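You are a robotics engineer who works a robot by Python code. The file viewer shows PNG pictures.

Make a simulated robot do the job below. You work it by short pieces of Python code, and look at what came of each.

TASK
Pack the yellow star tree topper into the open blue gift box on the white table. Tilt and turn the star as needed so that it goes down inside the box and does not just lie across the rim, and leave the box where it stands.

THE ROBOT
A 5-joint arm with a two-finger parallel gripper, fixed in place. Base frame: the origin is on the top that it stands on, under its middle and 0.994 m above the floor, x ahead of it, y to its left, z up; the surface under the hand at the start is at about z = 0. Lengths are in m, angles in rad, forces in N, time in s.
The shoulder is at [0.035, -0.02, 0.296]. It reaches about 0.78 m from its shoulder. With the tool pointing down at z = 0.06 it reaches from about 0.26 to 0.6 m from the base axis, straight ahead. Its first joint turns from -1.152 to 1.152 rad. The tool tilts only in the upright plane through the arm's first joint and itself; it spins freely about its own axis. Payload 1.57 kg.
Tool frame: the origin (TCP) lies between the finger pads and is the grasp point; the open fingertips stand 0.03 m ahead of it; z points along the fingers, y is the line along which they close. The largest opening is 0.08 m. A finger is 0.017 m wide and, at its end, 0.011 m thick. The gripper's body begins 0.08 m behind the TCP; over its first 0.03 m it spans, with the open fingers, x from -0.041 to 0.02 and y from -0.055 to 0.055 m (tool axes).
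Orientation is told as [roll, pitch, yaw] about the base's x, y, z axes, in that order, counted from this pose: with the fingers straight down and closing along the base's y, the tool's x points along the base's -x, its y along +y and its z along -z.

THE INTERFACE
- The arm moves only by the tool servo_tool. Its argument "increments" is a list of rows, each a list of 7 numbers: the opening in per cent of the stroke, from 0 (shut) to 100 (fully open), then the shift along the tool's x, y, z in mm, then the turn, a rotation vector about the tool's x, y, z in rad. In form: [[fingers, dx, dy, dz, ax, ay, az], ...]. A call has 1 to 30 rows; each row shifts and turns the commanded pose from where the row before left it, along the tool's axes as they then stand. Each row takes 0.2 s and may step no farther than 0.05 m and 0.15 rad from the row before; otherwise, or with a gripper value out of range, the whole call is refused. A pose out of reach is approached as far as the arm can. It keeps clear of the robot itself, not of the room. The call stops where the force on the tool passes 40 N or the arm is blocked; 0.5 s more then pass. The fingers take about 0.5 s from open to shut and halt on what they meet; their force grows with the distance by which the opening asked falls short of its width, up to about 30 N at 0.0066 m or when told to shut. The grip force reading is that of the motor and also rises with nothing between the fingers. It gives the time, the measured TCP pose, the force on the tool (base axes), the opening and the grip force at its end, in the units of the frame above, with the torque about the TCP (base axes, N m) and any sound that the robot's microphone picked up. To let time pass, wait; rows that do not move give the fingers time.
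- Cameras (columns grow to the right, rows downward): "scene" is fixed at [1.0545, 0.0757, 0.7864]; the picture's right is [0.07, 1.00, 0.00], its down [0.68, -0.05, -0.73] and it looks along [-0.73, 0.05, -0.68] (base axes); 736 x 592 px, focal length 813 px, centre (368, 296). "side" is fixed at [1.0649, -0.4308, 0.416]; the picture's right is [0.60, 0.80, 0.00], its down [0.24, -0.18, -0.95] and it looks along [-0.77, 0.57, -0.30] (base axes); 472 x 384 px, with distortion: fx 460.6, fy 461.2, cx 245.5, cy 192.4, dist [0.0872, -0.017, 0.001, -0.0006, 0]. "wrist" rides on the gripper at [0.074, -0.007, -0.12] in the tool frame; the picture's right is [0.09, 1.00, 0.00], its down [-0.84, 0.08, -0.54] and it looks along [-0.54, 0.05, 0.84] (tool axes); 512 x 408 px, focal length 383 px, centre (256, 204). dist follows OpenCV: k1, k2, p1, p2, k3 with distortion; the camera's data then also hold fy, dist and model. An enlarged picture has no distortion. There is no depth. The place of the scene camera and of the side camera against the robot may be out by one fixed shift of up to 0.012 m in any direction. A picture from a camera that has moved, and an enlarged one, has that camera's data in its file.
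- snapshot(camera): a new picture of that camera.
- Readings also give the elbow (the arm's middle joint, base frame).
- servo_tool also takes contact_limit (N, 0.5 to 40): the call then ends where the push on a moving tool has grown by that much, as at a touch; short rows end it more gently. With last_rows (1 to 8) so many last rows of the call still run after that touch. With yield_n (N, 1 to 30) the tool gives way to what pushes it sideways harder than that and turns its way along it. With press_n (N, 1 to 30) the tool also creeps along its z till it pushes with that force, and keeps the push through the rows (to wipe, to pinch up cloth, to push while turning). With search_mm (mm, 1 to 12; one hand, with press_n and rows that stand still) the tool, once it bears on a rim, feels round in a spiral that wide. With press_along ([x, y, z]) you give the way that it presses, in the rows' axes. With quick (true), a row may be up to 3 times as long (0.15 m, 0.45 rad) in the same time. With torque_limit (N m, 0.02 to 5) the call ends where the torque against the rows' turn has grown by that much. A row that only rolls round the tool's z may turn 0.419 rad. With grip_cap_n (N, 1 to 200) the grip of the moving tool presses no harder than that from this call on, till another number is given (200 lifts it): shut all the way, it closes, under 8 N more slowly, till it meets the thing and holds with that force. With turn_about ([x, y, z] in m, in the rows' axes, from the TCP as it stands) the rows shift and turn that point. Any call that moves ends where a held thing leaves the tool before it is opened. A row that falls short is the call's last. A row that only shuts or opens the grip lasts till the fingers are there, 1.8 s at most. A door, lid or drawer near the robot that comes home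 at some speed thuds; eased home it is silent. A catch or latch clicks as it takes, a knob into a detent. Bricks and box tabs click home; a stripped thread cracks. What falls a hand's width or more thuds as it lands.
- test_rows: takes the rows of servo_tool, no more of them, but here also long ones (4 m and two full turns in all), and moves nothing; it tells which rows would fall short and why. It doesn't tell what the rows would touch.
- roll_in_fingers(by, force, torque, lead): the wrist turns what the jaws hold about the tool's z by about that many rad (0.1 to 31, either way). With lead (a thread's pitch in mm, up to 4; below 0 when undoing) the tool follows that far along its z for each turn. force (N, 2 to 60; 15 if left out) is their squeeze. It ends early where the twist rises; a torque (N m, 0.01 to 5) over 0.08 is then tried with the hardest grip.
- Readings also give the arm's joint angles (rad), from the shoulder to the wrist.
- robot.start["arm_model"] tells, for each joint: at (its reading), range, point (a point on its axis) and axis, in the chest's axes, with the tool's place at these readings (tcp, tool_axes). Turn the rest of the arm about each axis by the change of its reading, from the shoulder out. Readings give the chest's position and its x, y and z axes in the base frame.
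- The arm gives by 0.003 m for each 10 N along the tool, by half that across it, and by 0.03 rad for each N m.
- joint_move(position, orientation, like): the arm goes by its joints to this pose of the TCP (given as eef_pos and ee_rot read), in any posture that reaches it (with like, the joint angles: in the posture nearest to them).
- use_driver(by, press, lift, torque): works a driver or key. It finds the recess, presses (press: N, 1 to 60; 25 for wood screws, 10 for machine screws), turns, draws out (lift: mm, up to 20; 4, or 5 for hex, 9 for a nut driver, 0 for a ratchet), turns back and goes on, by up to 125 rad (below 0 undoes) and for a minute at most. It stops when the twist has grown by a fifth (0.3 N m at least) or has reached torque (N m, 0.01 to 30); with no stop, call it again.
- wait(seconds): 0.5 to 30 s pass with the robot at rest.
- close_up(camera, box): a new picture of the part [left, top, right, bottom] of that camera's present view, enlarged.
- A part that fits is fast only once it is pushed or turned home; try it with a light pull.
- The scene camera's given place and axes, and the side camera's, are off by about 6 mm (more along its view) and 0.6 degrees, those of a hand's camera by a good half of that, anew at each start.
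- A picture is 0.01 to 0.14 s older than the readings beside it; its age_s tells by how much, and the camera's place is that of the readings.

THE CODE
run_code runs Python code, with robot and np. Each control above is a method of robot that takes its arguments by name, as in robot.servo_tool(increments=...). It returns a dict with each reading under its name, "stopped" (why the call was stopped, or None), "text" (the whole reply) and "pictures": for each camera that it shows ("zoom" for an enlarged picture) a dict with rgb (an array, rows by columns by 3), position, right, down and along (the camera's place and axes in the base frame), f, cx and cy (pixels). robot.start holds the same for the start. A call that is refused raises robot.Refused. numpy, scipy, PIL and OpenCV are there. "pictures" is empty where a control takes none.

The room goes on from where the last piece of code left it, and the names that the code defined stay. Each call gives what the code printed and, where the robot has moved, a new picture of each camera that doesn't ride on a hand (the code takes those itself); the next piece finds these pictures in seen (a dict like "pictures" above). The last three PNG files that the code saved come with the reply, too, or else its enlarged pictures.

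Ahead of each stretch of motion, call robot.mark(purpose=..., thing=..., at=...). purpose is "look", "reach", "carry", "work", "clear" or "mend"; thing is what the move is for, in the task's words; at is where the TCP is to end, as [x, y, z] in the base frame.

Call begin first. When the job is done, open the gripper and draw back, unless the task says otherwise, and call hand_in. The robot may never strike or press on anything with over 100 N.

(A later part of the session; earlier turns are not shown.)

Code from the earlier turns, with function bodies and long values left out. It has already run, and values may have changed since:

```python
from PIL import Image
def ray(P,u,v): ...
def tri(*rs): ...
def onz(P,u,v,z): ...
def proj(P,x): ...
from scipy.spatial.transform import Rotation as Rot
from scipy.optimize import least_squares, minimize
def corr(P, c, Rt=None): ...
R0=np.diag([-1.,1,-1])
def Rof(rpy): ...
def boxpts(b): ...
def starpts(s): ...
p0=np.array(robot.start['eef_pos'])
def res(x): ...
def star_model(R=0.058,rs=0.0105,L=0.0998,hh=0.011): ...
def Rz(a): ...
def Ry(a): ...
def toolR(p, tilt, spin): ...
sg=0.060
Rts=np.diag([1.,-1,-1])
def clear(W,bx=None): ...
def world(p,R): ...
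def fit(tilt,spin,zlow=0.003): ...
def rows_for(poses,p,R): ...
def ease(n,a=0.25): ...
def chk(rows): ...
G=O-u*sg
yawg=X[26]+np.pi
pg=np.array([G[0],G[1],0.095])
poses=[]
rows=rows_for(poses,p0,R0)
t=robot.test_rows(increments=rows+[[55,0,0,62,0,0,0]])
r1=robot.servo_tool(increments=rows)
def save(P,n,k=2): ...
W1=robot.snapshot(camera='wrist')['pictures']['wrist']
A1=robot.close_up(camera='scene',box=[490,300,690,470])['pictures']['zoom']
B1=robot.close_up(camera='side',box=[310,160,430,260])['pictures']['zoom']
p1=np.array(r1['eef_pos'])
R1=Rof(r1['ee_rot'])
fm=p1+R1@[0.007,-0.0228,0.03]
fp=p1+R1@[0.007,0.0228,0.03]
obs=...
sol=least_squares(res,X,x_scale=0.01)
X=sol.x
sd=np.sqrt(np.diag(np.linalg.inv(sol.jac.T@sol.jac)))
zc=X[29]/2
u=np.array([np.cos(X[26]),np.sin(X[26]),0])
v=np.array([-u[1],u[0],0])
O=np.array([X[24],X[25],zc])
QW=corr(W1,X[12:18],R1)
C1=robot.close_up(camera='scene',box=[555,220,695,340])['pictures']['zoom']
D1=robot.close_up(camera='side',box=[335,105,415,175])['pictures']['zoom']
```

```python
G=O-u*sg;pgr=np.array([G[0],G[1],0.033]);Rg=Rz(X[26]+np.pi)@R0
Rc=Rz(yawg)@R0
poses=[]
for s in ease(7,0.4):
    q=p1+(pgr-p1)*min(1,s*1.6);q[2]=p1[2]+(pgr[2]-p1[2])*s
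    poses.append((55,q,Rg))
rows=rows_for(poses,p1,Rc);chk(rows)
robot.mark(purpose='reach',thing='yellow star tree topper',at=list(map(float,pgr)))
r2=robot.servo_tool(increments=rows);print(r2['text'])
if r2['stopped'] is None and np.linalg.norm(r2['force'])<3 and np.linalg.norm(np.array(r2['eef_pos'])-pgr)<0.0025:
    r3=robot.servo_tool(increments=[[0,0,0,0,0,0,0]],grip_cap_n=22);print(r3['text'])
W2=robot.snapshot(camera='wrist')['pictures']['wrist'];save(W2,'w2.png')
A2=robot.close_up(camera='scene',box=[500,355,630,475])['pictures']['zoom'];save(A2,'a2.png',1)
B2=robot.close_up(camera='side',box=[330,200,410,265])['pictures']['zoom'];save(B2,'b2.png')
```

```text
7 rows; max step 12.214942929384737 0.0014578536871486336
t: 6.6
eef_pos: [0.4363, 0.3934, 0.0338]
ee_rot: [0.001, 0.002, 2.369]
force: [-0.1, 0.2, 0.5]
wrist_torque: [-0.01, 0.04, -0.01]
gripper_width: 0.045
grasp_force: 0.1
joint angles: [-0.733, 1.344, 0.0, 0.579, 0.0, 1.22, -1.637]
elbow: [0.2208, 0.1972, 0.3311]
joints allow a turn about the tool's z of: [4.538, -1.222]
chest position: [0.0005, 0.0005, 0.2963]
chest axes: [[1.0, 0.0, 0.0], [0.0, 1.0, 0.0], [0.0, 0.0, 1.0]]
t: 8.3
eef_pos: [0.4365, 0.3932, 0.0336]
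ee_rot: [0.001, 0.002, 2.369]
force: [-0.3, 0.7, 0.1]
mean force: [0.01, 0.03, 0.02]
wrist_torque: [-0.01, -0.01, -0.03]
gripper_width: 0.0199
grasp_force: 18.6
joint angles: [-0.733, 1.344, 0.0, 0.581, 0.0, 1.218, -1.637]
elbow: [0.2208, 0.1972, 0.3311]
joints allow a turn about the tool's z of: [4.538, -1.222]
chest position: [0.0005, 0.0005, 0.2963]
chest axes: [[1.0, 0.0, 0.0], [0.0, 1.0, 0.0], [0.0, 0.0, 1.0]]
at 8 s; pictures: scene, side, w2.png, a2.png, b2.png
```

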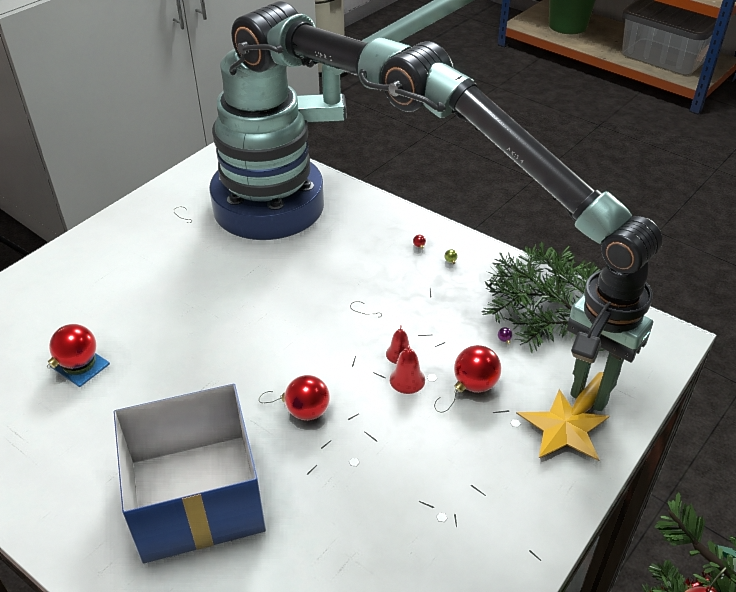

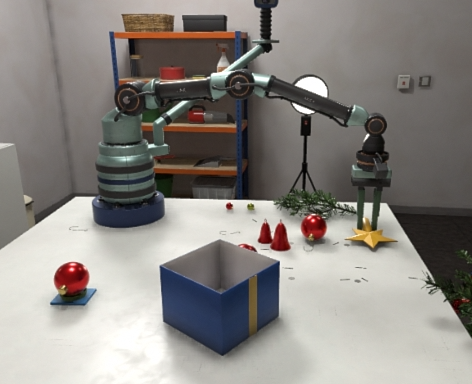

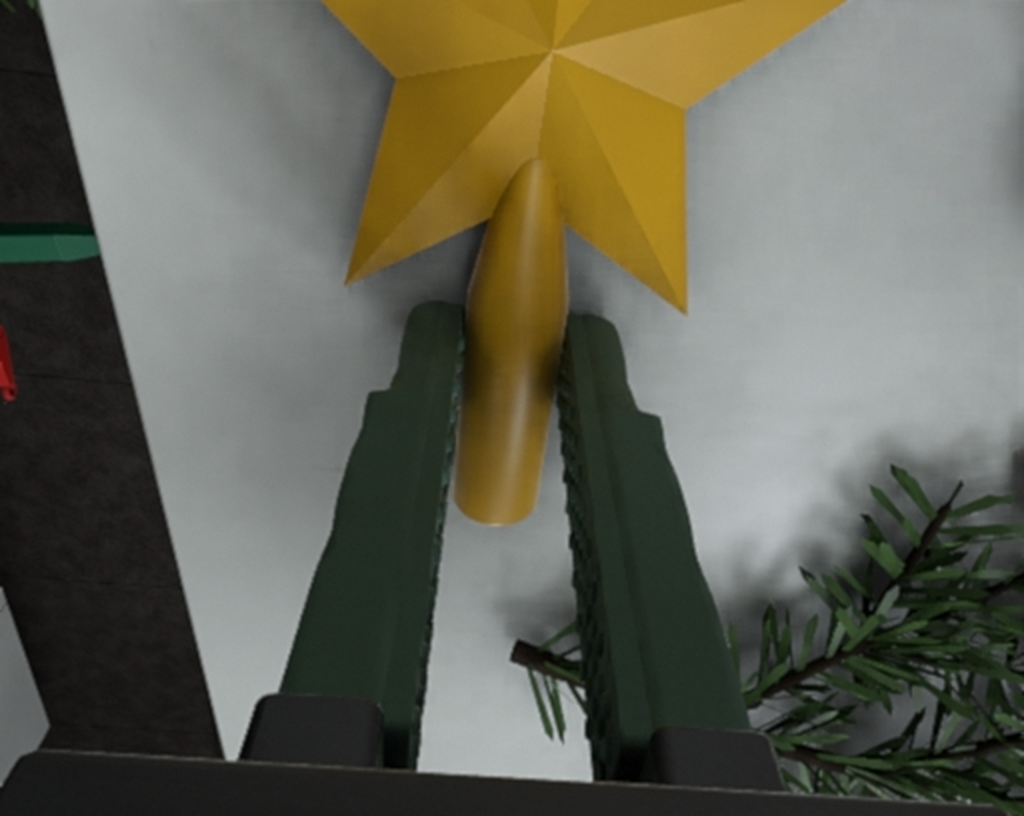

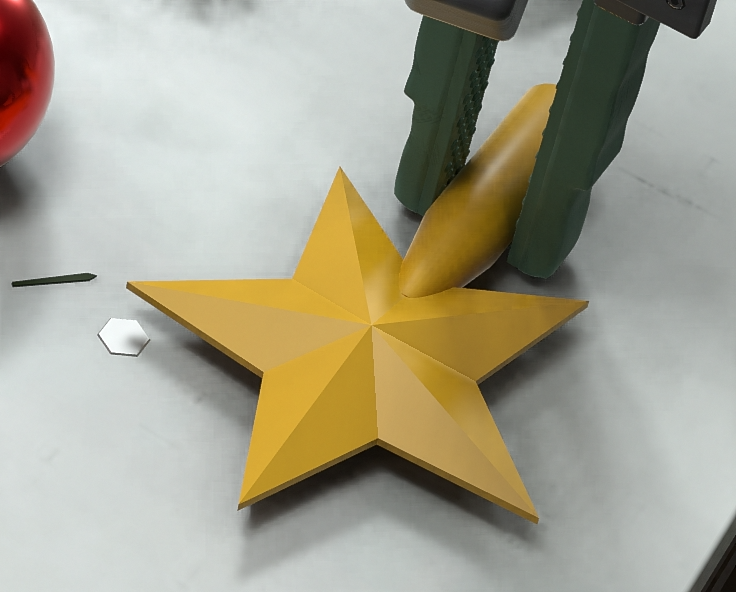

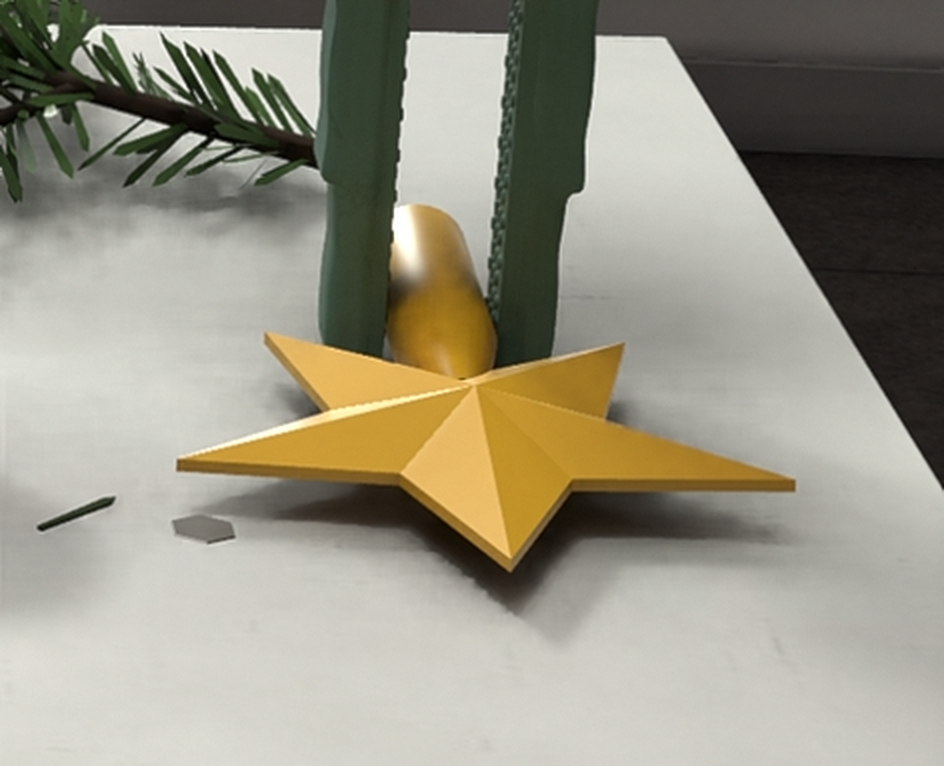

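```python
p3=np.array(r3['eef_pos']);R3=Rof(r3['ee_rot'])
SM,SN=star_model(R=0.0578,rs=0.0101,L=0.0993,hh=0.0102)
pts_=R3.T@(O-p3);print(pts_);pts_[1]=0
bx=X[18:24].copy()
for t in (28,30,32,34,36):
    best=max(np.arange(-30,0,0.25),key=lambda s:fit(np.radians(t),np.radians(s))[1].min())
    p,c,W=fit(np.radians(t),np.radians(best));print(t,best,p,c*1000,'top',round(W[:,2].max(),4),W[0:10:2,2])
    if t==34: tl,sp,pf=np.radians(t),np.radians(best),p
dg=np.array([np.cos(bx[2]-np.pi/4),np.sin(bx[2]-np.pi/4),0])
ph=pf+dg*0.010+[0,0,0.110]
sp0=X[26]+np.pi-np.arctan2(p3[1],p3[0])
ctrl=np.array([p3,p3+[0,0,0.14],[0.55,0.16,0.27],ph])
tt=np.linspace(0,1,400)[:,None];cur=(1-tt)**3*ctrl[0]+3*tt*(1-tt)**2*ctrl[1]+3*tt**2*(1-tt)*ctrl[2]+tt**3*ctrl[3]
al=np.r_[0,np.cumsum(np.linalg.norm(np.diff(cur,axis=0),axis=1))];al/=al[-1]
n=30;es=ease(n,0.2);er=np.r_[0,0,0,ease(n-3,0.2)]
poses=[]
for s,k in zip(es,er):
    q=np.array([np.interp(s,al,cur[:,i]) for i in range(3)])
    kt=np.clip((k-0.15)/0.85,0,1);kt=kt*kt*(3-2*kt)
    Rq=toolR(q,tl*kt,sp0+(sp-sp0)*k);poses.append((0,q,Rq));W=world(q,Rq);print(q,W[W[:,2].argmin()])
rows=rows_for(poses,p3,Rg);chk(rows)
print(robot.test_rows(increments=rows)['text'])
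```

```text
[0.0603 0.0003 0.0235]
28 -17.0 [ 0.5524 -0.098   0.0778] [2.4641 2.4641 2.4297 2.4297] top 0.0836 [0.0051 0.0155 0.0474 0.0567 0.0306]
30 -16.0 [ 0.5511 -0.0979  0.0812] [3.1536 3.1536 3.1909 3.1909] top 0.0884 [0.0051 0.0167 0.0507 0.06   0.0319]
32 -15.0 [ 0.5498 -0.0977  0.0844] [3.8955 3.8955 3.9999 3.9999] top 0.0931 [0.005  0.0179 0.0539 0.0632 0.033 ]
34 -14.25 [ 0.5485 -0.0976  0.0875] [4.7614 4.7614 4.7206 4.7206] top 0.0976 [0.005  0.0191 0.057  0.0663 0.0342]
36 -13.25 [ 0.5472 -0.0974  0.0906] [5.642  5.642  5.6206 5.6206] top 0.1021 [0.0049 0.0204 0.0602 0.0693 0.0352]
[0.4365 0.3932 0.0367] [0.4798 0.3512 0.0029]
[0.4368 0.3926 0.0456] [0.48   0.3506 0.0119]
[0.4378 0.3904 0.0596] [0.4809 0.3483 0.0259]
[0.4402 0.3853 0.0773] [0.4824 0.3422 0.0436]
[0.4442 0.3763 0.0966] [0.4842 0.3312 0.0629]
[0.4496 0.3638 0.1154] [0.486  0.3157 0.0817]
[0.4559 0.3489 0.1323] [0.4874 0.2976 0.0986]
[0.4626 0.3322 0.1473] [0.4883 0.2777 0.1136]
[0.4695 0.3142 0.1606] [0.4889 0.2571 0.1268]
[0.4766 0.2951 0.1722] [0.4894 0.2364 0.1382]
[0.4836 0.2752 0.1823] [0.4899 0.2157 0.1479]
[0.4906 0.2547 0.1911] [0.4904 0.1952 0.1559]
[0.4973 0.2336 0.1987] [0.4909 0.1752 0.1624]
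[0.5039 0.212  0.2051] [0.4915 0.1556 0.1673]
[0.5102 0.1901 0.2104] [0.4923 0.1365 0.1707]
[0.5162 0.1678 0.2147] [0.436  0.1295 0.1719]
[0.5219 0.1454 0.218 ] [0.4394 0.1183 0.1712]
[0.5273 0.1227 0.2203] [0.4558 0.0404 0.1686]
[0.5323 0.0998 0.2217] [0.4536 0.0285 0.1645]
[0.5368 0.0769 0.2222] [0.4527 0.0174 0.1595]
[0.541  0.0538 0.2219] [0.4531 0.0069 0.1538]
[0.5447 0.0307 0.2207] [ 0.4548 -0.0031  0.1478]
[0.548  0.0076 0.2186] [ 0.4576 -0.0129  0.1415]
[ 0.5508 -0.0155  0.2158] [ 0.4614 -0.0227  0.1351]
[ 0.5531 -0.0383  0.2121] [ 0.466  -0.0323  0.1289]
[ 0.5548 -0.0595  0.208 ] [ 0.4709 -0.0412  0.1233]
[ 0.5559 -0.0776  0.204 ] [ 0.4755 -0.0488  0.1188]
[ 0.5565 -0.0914  0.2006] [ 0.4792 -0.0547  0.1155]
[ 0.5568 -0.1001  0.1983] [ 0.4816 -0.0584  0.1136]
[ 0.5569 -0.103   0.1975] [ 0.4825 -0.0597  0.113 ]
30 rows; max step 23.42690093553503 0.13169719468641927
every row is in reach
at 8 s; pictures: scene, side
```

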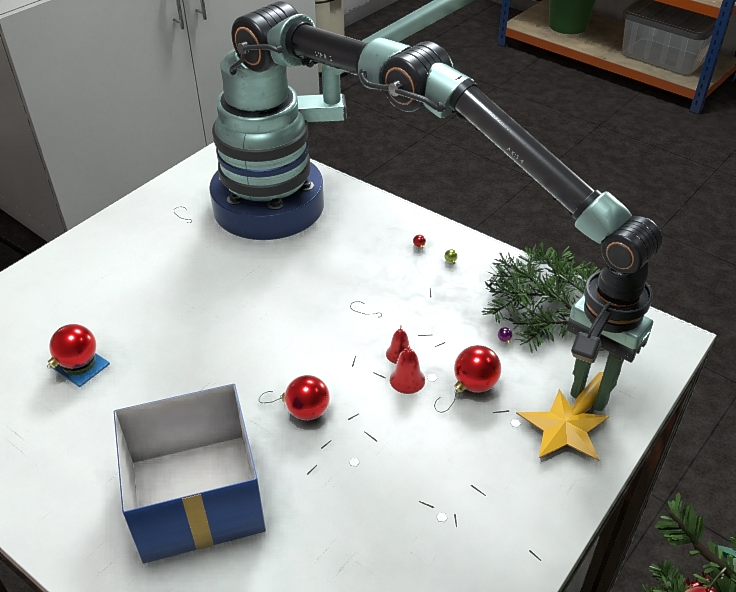

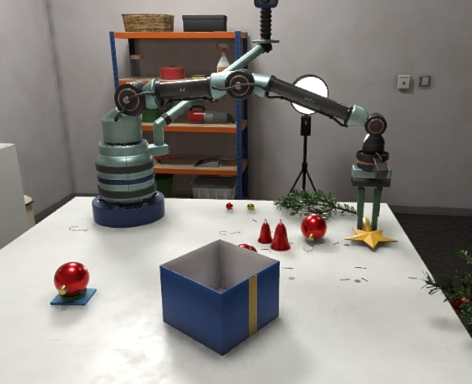

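```python
robot.mark(purpose='carry',thing='yellow star tree topper',at=list(map(float,pf)))
r4=robot.servo_tool(increments=rows);print(r4['text'])
pc,Rc=poses[-1][1],poses[-1][2]
W3=robot.snapshot(camera='wrist')['pictures']['wrist'];save(W3,'w3.png')
A3=robot.close_up(camera='scene',box=[70,320,300,570])['pictures']['zoom'];save(A3,'a3.png',2)
B3=robot.close_up(camera='side',box=[145,170,300,300])['pictures']['zoom'];save(B3,'b3.png')
```

```text
t: 14.6
eef_pos: [0.556, -0.1031, 0.1972]
ee_rot: [0.167, -0.576, -0.483]
force: [-0.4, 0.1, -0.5]
wrist_torque: [-0.02, -0.03, 0.06]
gripper_width: 0.0199
grasp_force: 17.8
joint angles: [0.182, 0.463, 0.0, 1.67, 0.0, 0.412, 0.25]
elbow: [0.1718, -0.0311, 0.5158]
joints allow a turn about the tool's z of: [2.618, -3.142]
chest position: [0.0005, 0.0005, 0.2963]
chest axes: [[1.0, 0.0, 0.0], [0.0, 1.0, 0.0], [0.0, 0.0, 1.0]]
at 15 s; pictures: scene, side, w3.png, a3.png, b3.png
```

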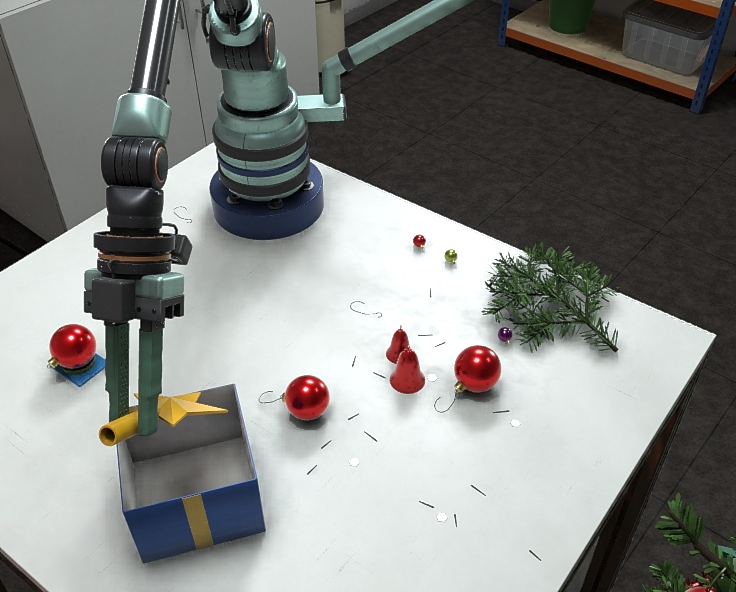

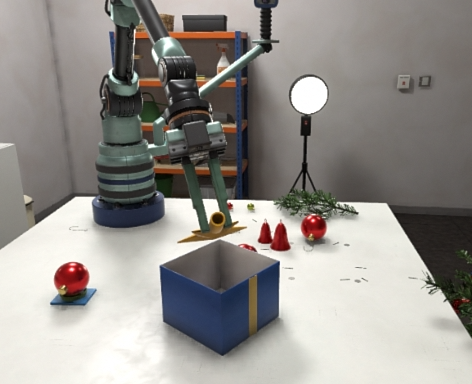

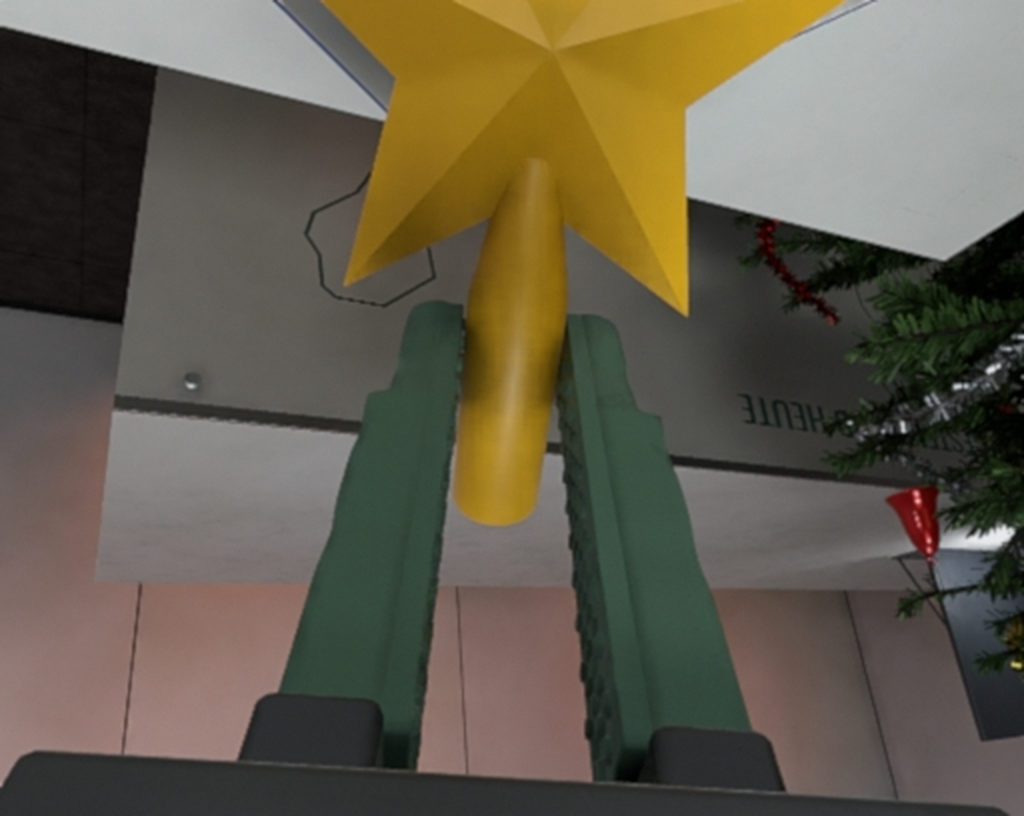

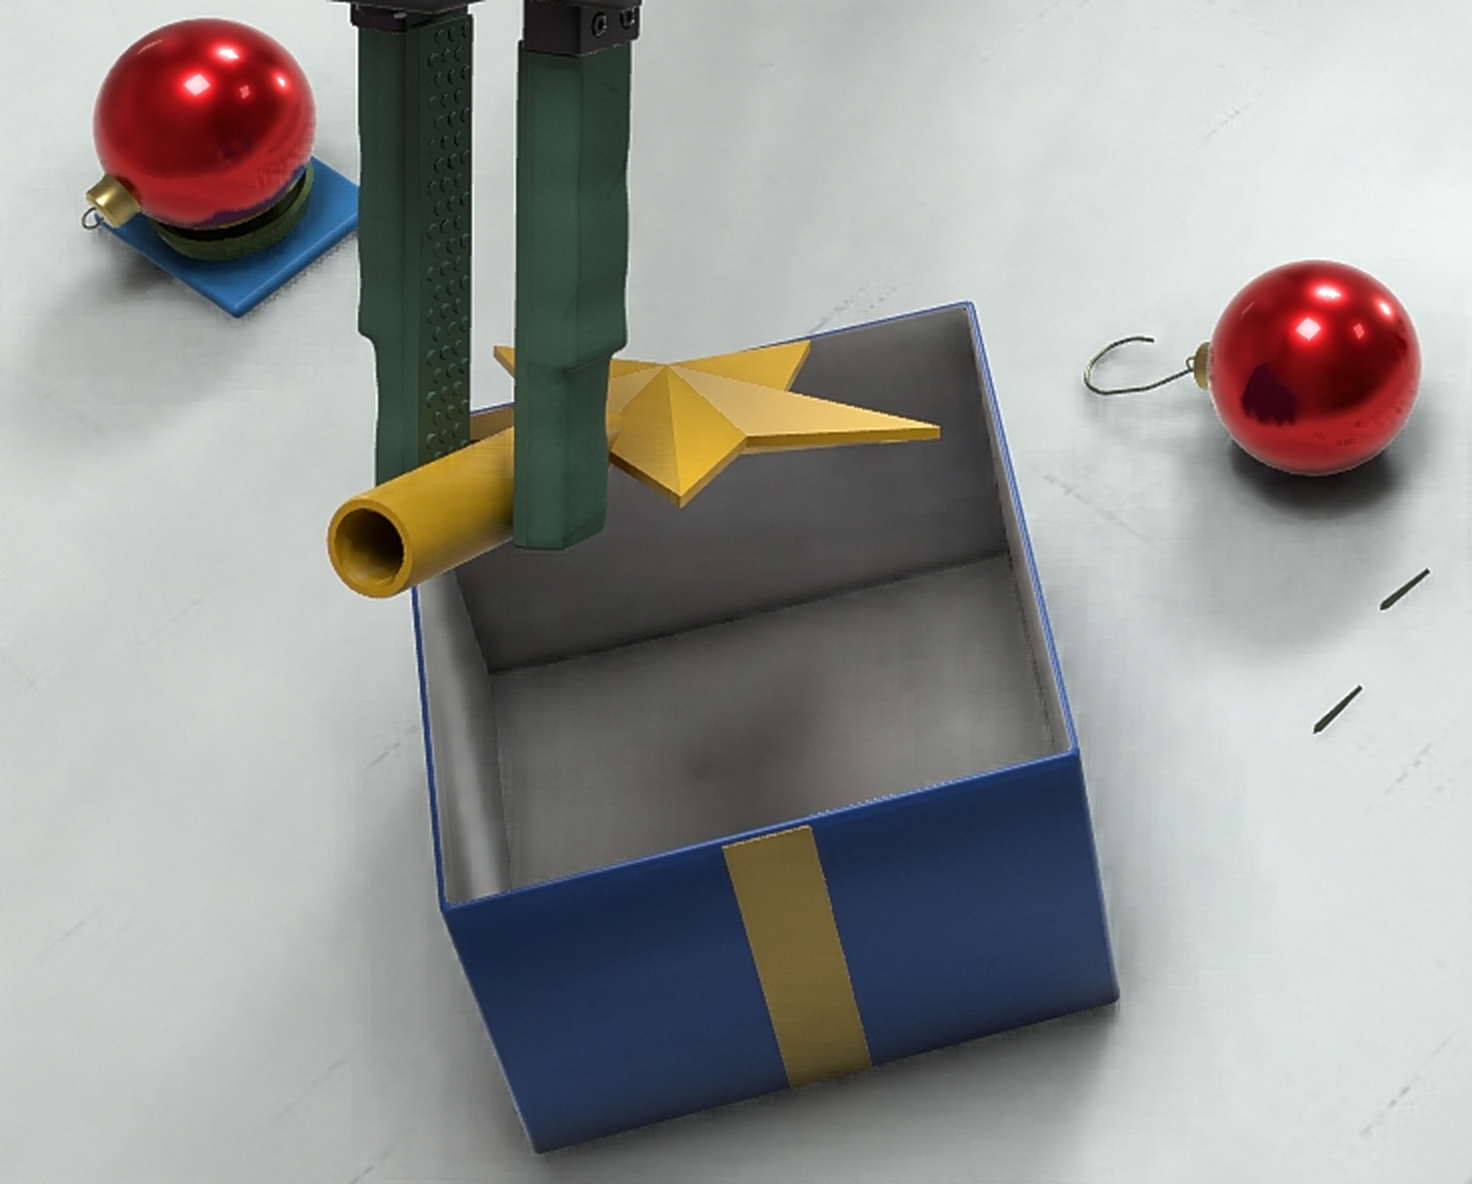

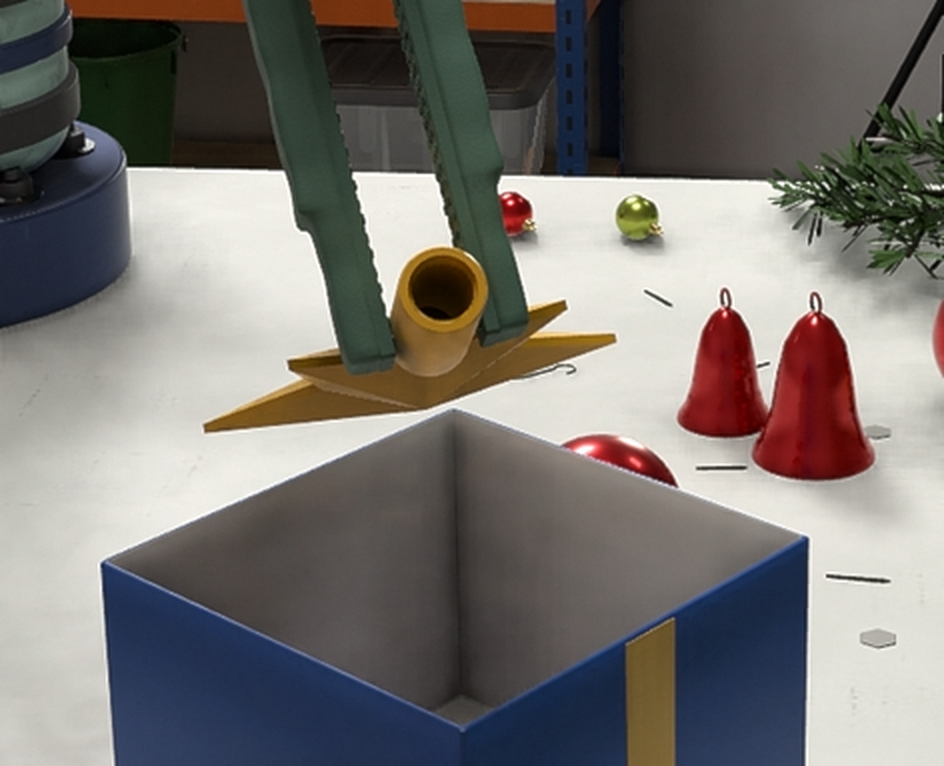

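```python
p4=np.array(r4['eef_pos']);R4=Rof(r4['ee_rot'])
KP={k:np.array([0.0578*np.cos(np.radians(d)),0.0578*np.sin(np.radians(d)),0]) for k,d in dict(T=0,C=72,D=144,A=216,B=288).items()}
KP['O']=np.array([0,0,0.0102]);KP['E']=np.array([-0.0993,0,0])
def posefit(views,p,R):
    Rs=R@Rts;ps=p+R@pts_
    def f(y):
        Rr=Rot.from_rotvec(y[3:6]).as_matrix()@Rs;r=[]
        for P,d in views:
            for k,uv in d.items():
                pt=KP[k]+(np.array([-y[6],0,0]) if k=='E' else 0)
                r+=list(proj(P,ps+y[:3]+Rr@pt)-np.array(uv)/2)
        return np.array(r)
    s=least_squares(f,np.zeros(7),x_scale=0.01);print('before',np.round(f(np.zeros(7)),1));print('after',np.round(s.fun,1));print('delta',s.x)
    return ps+s.x[:3],Rot.from_rotvec(s.x[3:6]).as_matrix()@Rs,s.x[6]
va=dict(C=(494,350),T=(810,346),B=(940,432),A=(681,501),O=(667,365),E=(370,548))
vb=dict(C=(204,428),D=(289,365),A=(566,305),B=(615,339),E=(442,290))
ps,Rs,dL=posefit([(corr(A3,X[:6]),va),(corr(B3,X[6:12]),vb)],p4,R4)
Wd=SM@Rs.T+ps;print(clear(Wd)*1000,Wd[:,2].min(),Wd[:,2].max());print(clear(world(p4,R4))*1000)
QA=corr(A3,X[:6])
for uv in [(493,673),(1007,551)]:
    for z in (0.002,0.004): print(uv,z,(onz(QA,uv[0]/2,uv[1]/2,z)-[bx[0],bx[1],0])@Rz(bx[2]))
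E1=robot.close_up(camera='scene',box=[170,375,293,490])['pictures']['zoom'];save(E1,'e1.png',2)
```

```text
before [ 0.5  5.9  0.2  3.   0.5  1.4  1.8  2.8  0.4  3.7  0.3  5.3  1.9  4.3  2.1  3.2  1.8  0.5  1.  -0.2  3.7  0.8]
after [ 0.5  0.1  0.1 -0.3 -0.4  0.4  0.2  0.6  0.1  0.2  0.3  0.3 -0.1  0.3 -0.7 -0.1 -0.4 -0.3 -0.2 -0.5  0.2 -0.6]
delta [-0.0013 -0.0003  0.0008 -0.0109  0.0075 -0.0145 -0.0011]
[ 0.3197  9.1387 11.8998 -2.9117] 0.11328884033557876 0.20807644457467828
[-1.2669 11.1457 11.6093 -2.4995]
(493, 673) 0.002 [-0.0653 -0.0632  0.002 ]
(493, 673) 0.004 [-0.0637 -0.063   0.004 ]
(1007, 551) 0.002 [-0.0654  0.0628  0.002 ]
(1007, 551) 0.004 [-0.0638  0.0628  0.004 ]
at 15 s; pictures: e1.png
```

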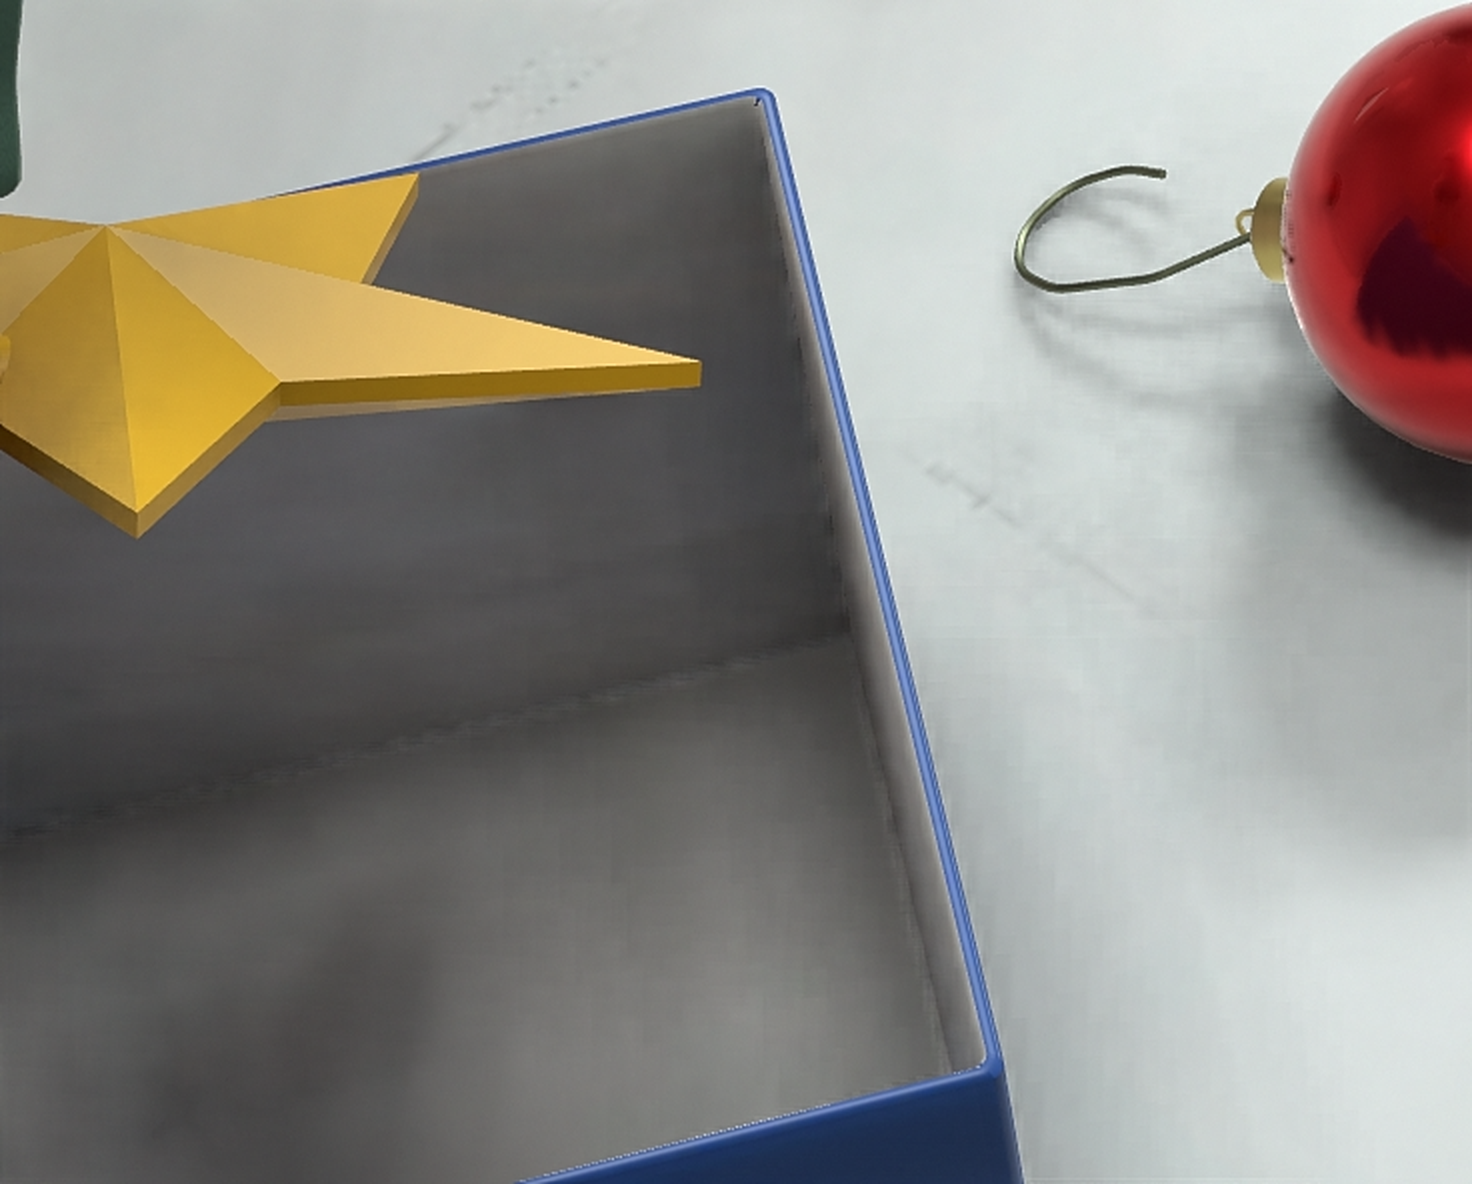

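```python
Rts=R4.T@Rs;pts_=R4.T@(ps-p4)
SM,SN=star_model(R=0.0578,rs=0.0101,L=0.0986,hh=0.0102);KP['E']=np.array([-0.0986,0,0])
def fingers(w):
    P=[]
    for z in np.linspace(0.03,-0.08,56):
        th=0.0115 if z>0.002 else 0.016
        for sx in(1,-1):
            for sy in(1,-1):P.append([sx*0.009,sy*(w/2+th),z])
    return np.array(P)
def below(W,m=0.003):
    W=W[W[:,2]<bx[5]+m];return np.round(clear(W)*1000,1) if len(W) else None
t2=np.radians(30)
sp2=np.radians(max(np.arange(-30,0,0.25),key=lambda s:fit(t2,np.radians(s))[1].min()))
pe,c,W=fit(t2,sp2,0.009);print(np.degrees(sp2),pe,c,W[:,2].max())
zl0=world(p4,R4)[:,2].min();off=p4-fit(tl,sp,zl0)[0];print(off)
sm=lambda x:(lambda k:k*k*(3-2*k))(np.clip(x,0,1))
poses=[]
for s in ease(16,0.4):
    k=sm((s-0.3)/0.7);ti=tl+(t2-tl)*k;si=sp+(sp2-sp)*k
    q=fit(ti,si,zl0+(0.009-zl0)*s)[0]+off*(1-sm(s/0.75))
    Rq=toolR(q,ti,si);poses.append((0,q,Rq))
    print(q,below(world(q,Rq)),below(fingers(0.032)@Rq.T+q),(q+Rq@[0.092,-0.007,-0.108])[2].round(3))
rows=rows_for(poses,p4,Rc);chk(rows);print(Rot.from_matrix(Rc.T@R4).as_rotvec(),p4-pc)
```

```text
-16.25 [ 0.553  -0.0974  0.0862] [0.0033 0.0033 0.0032 0.0032] 0.09371749692110297
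[ 0.0056 -0.0061  0.0003]
[ 0.556  -0.1031  0.1961] None None 0.235
[ 0.5559 -0.103   0.1928] None None 0.231
[ 0.5558 -0.1028  0.1875] None None 0.226
[ 0.5554 -0.1024  0.1805] [109.6  13.8  34.3  90.6] None 0.219
[ 0.5547 -0.1016  0.1723] [110.2  13.3  33.5  91.3] None 0.211
[ 0.5538 -0.1007  0.1633] [110.9   7.2  32.5  26.3] None 0.202
[ 0.553  -0.0996  0.1536] [54.6  6.4  8.3 27.7] None 0.193
[ 0.5524 -0.0987  0.1436] [55.2  5.5  6.4 29.3] None 0.184
[ 0.552  -0.0979  0.1333] [55.6  4.7  5.1 30.9] [ 53.1  71.5 111.1  14.3] 0.176
[ 0.552  -0.0974  0.1229] [55.7  4.   4.1 13.3] [22.3 65.2 65.3  5.1] 0.167
[ 0.5523 -0.0973  0.1128] [25.   3.6  3.7 13.7] [10.2 59.5 62.9  5.4] 0.159
[ 0.5527 -0.0973  0.1037] [3.4 3.4 3.4 3.4] [10.  52.3 60.7  5.4] 0.151
[ 0.5529 -0.0973  0.0962] [3.3 3.3 3.3 3.3] [ 9.8 47.7 55.7  5.4] 0.144
[ 0.553  -0.0974  0.0907] [3.3 3.3 3.2 3.2] [ 9.8 45.  54.7  5.4] 0.139
[ 0.553  -0.0974  0.0873] [3.3 3.3 3.2 3.2] [ 9.8 43.2 53.9  5.4] 0.136
[ 0.553  -0.0974  0.0862] [3.3 3.3 3.2 3.2] [ 9.8 42.3 53.9  5.4] 0.135
16 rows; max step 10.42035622991198 0.01429136503810893
[-0.001  -0.0035  0.0018] [-0.0009 -0.0001 -0.0003]
at 15 s; pictures: none, as the robot has not moved
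```

```python
robot.mark(purpose='carry',thing='yellow star tree topper',at=list(map(float,pe-[0,0,0.005])))
r5=robot.servo_tool(increments=rows,contact_limit=3);print(r5['text'])
pc,Rc=poses[-1][1],poses[-1][2]
W4=robot.snapshot(camera='wrist')['pictures']['wrist'];save(W4,'w4.png')
A4=robot.close_up(camera='scene',box=[90,370,290,575])['pictures']['zoom'];save(A4,'a4.png',2)
B4=robot.close_up(camera='side',box=[145,230,300,360])['pictures']['zoom'];save(B4,'b4.png')
```

```text
t: 19.8
eef_pos: [0.5529, -0.0957, 0.087]
ee_rot: [0.161, -0.497, -0.503]
force: [0.1, 0.1, -0.4]
wrist_torque: [-0.03, -0.03, 0.03]
gripper_width: 0.0199
grasp_force: 17.7
joint angles: [0.173, 0.721, 0.0, 1.655, 0.0, 0.246, 0.288]
elbow: [0.2249, -0.0403, 0.4745]
joints allow a turn about the tool's z of: [2.618, -3.142]
chest position: [0.0005, 0.0005, 0.2963]
chest axes: [[1.0, 0.0, 0.0], [0.0, 1.0, 0.0], [0.0, 0.0, 1.0]]
at 20 s; pictures: scene, side, w4.png, a4.png, b4.png
```

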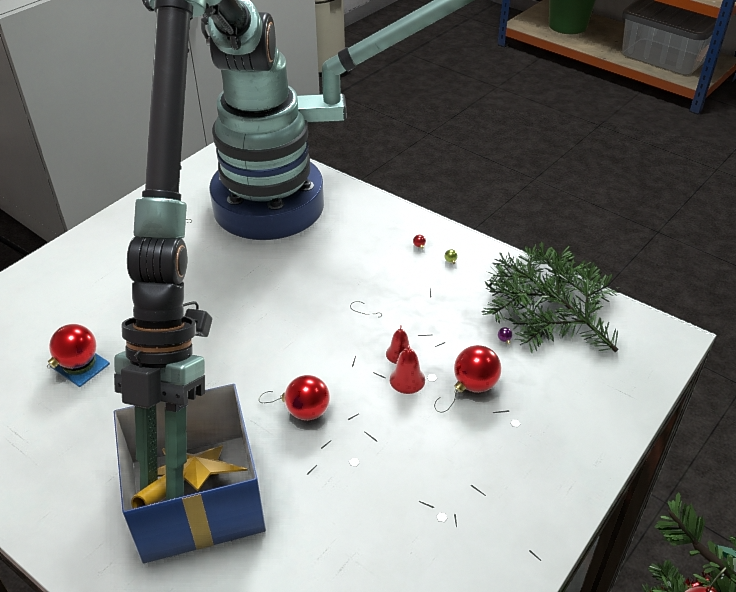

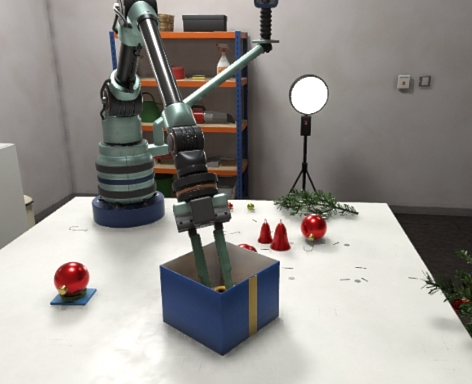

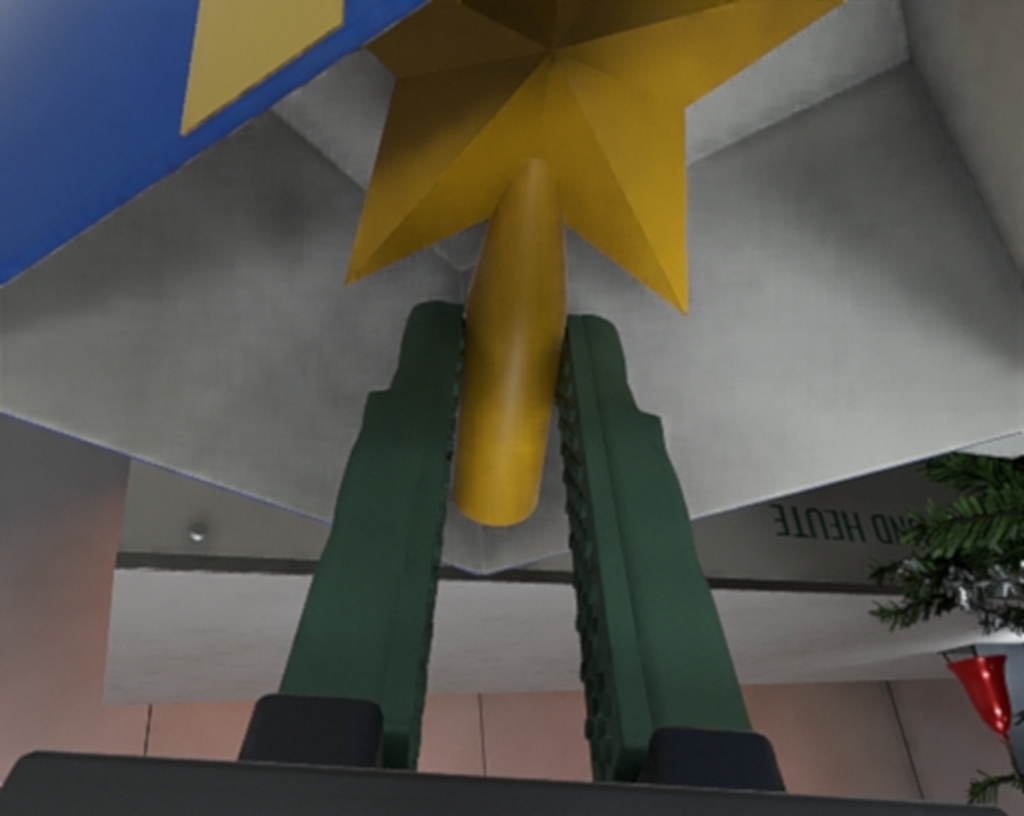

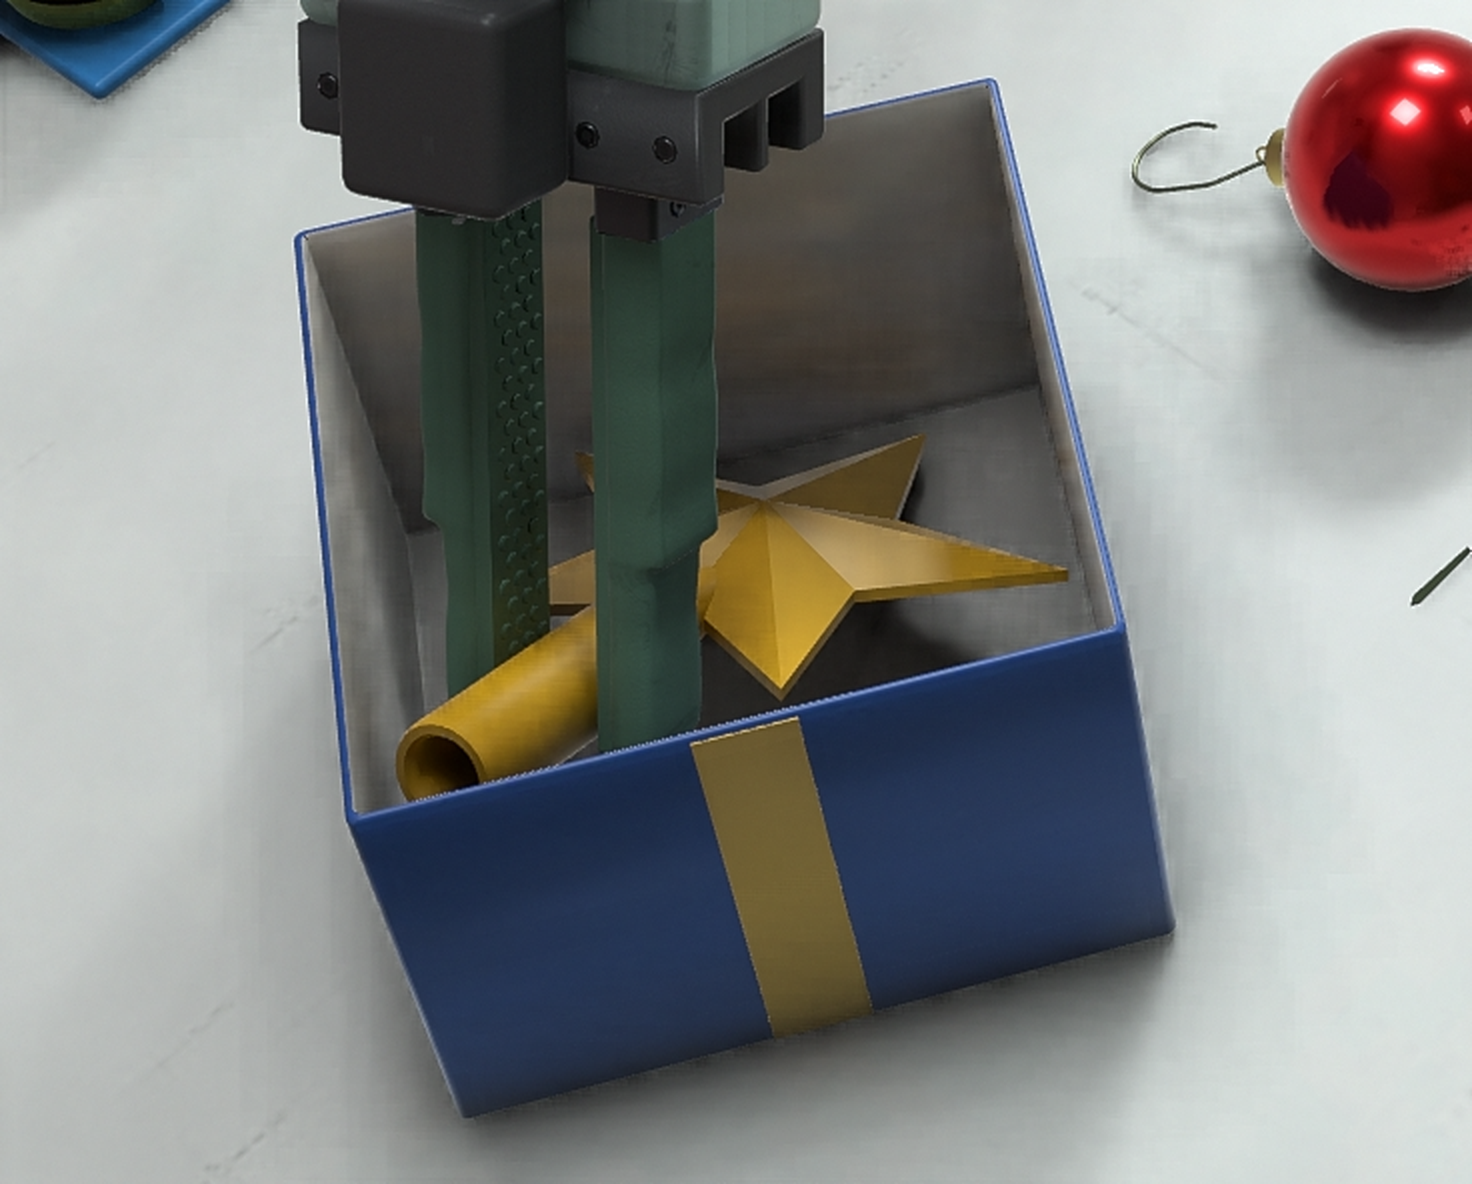

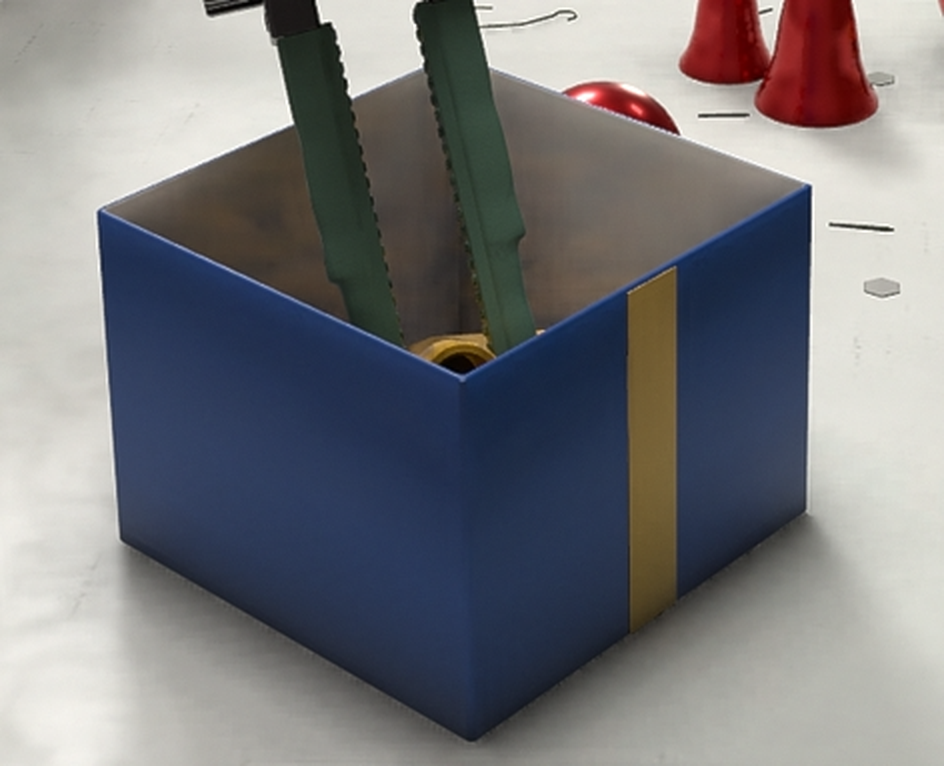

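```python
p5=np.array(r5['eef_pos']);R5=Rof(r5['ee_rot'])
QA=corr(A4,X[:6])
for k,uv in dict(C=(577,455),T=(924,438),B=(1068,575),A=(781,693),O=(763,500),E=(441,770)).items():
    print(k,np.round(proj(QA,p5+R5@(pts_+Rts@KP[k]))*2-uv,1))
W=world(p5,R5);print(clear(W)*1000,W[:,2].min(),W[:,2].max())
dv=np.array([0.0002,-0.0010,0.0032-W[:,2].min()])
poses=[(0,p5+dv*s,Rc) for s in (0.25,0.5,0.72,0.88,1.0)]
r6=robot.servo_tool(increments=rows_for(poses,p5,Rc),contact_limit=1.5);print(r6['text'])
W5=robot.snapshot(camera='wrist')['pictures']['wrist'];save(W5,'w5.png')
A5=robot.close_up(camera='scene',box=[90,370,290,575])['pictures']['zoom'];save(A5,'a5.png',2)
p6=np.array(r6['eef_pos']);R6=Rof(r6['ee_rot']);W=world(p6,R6);print(clear(W)*1000,W[:,2].min(),W[:,2].max(),below(fingers(0.033)@R6.T+p6))
```

```text
C [ 7.6 -4.6]
T [10.4 -5.7]
B [ 8.4 -5.6]
A [10.2 -5. ]
O [11.2 -4.9]
E [10.   1.1]
[3.0902 3.3562 1.4069 4.7817] 0.010185164774423036 0.09441628641191821
t: 21.6
eef_pos: [0.5532, -0.096, 0.0815]
ee_rot: [0.162, -0.495, -0.501]
force: [-0.3, 0.1, 1.2]
wrist_torque: [0.03, 0.03, -0.04]
gripper_width: 0.0199
grasp_force: 17.7
joint angles: [0.173, 0.737, 0.0, 1.651, 0.0, 0.236, 0.288]
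elbow: [0.2259, -0.0384, 0.4708]
joints allow a turn about the tool's z of: [2.618, -3.142]
chest position: [0.0005, 0.0005, 0.2963]
chest axes: [[1.0, 0.0, 0.0], [0.0, 1.0, 0.0], [0.0, 0.0, 1.0]]
stopped in row 5: the force on the tool changed by as much as was asked; the commanded pose now lies on the row's line, as far along as the tool got
[2.8111 3.5361 1.6918 4.5112] 0.004874651084162004 0.08884129945626928 [ 9.  40.7 51.2  6.4]
at 22 s; pictures: scene, side, w5.png, a5.png
```

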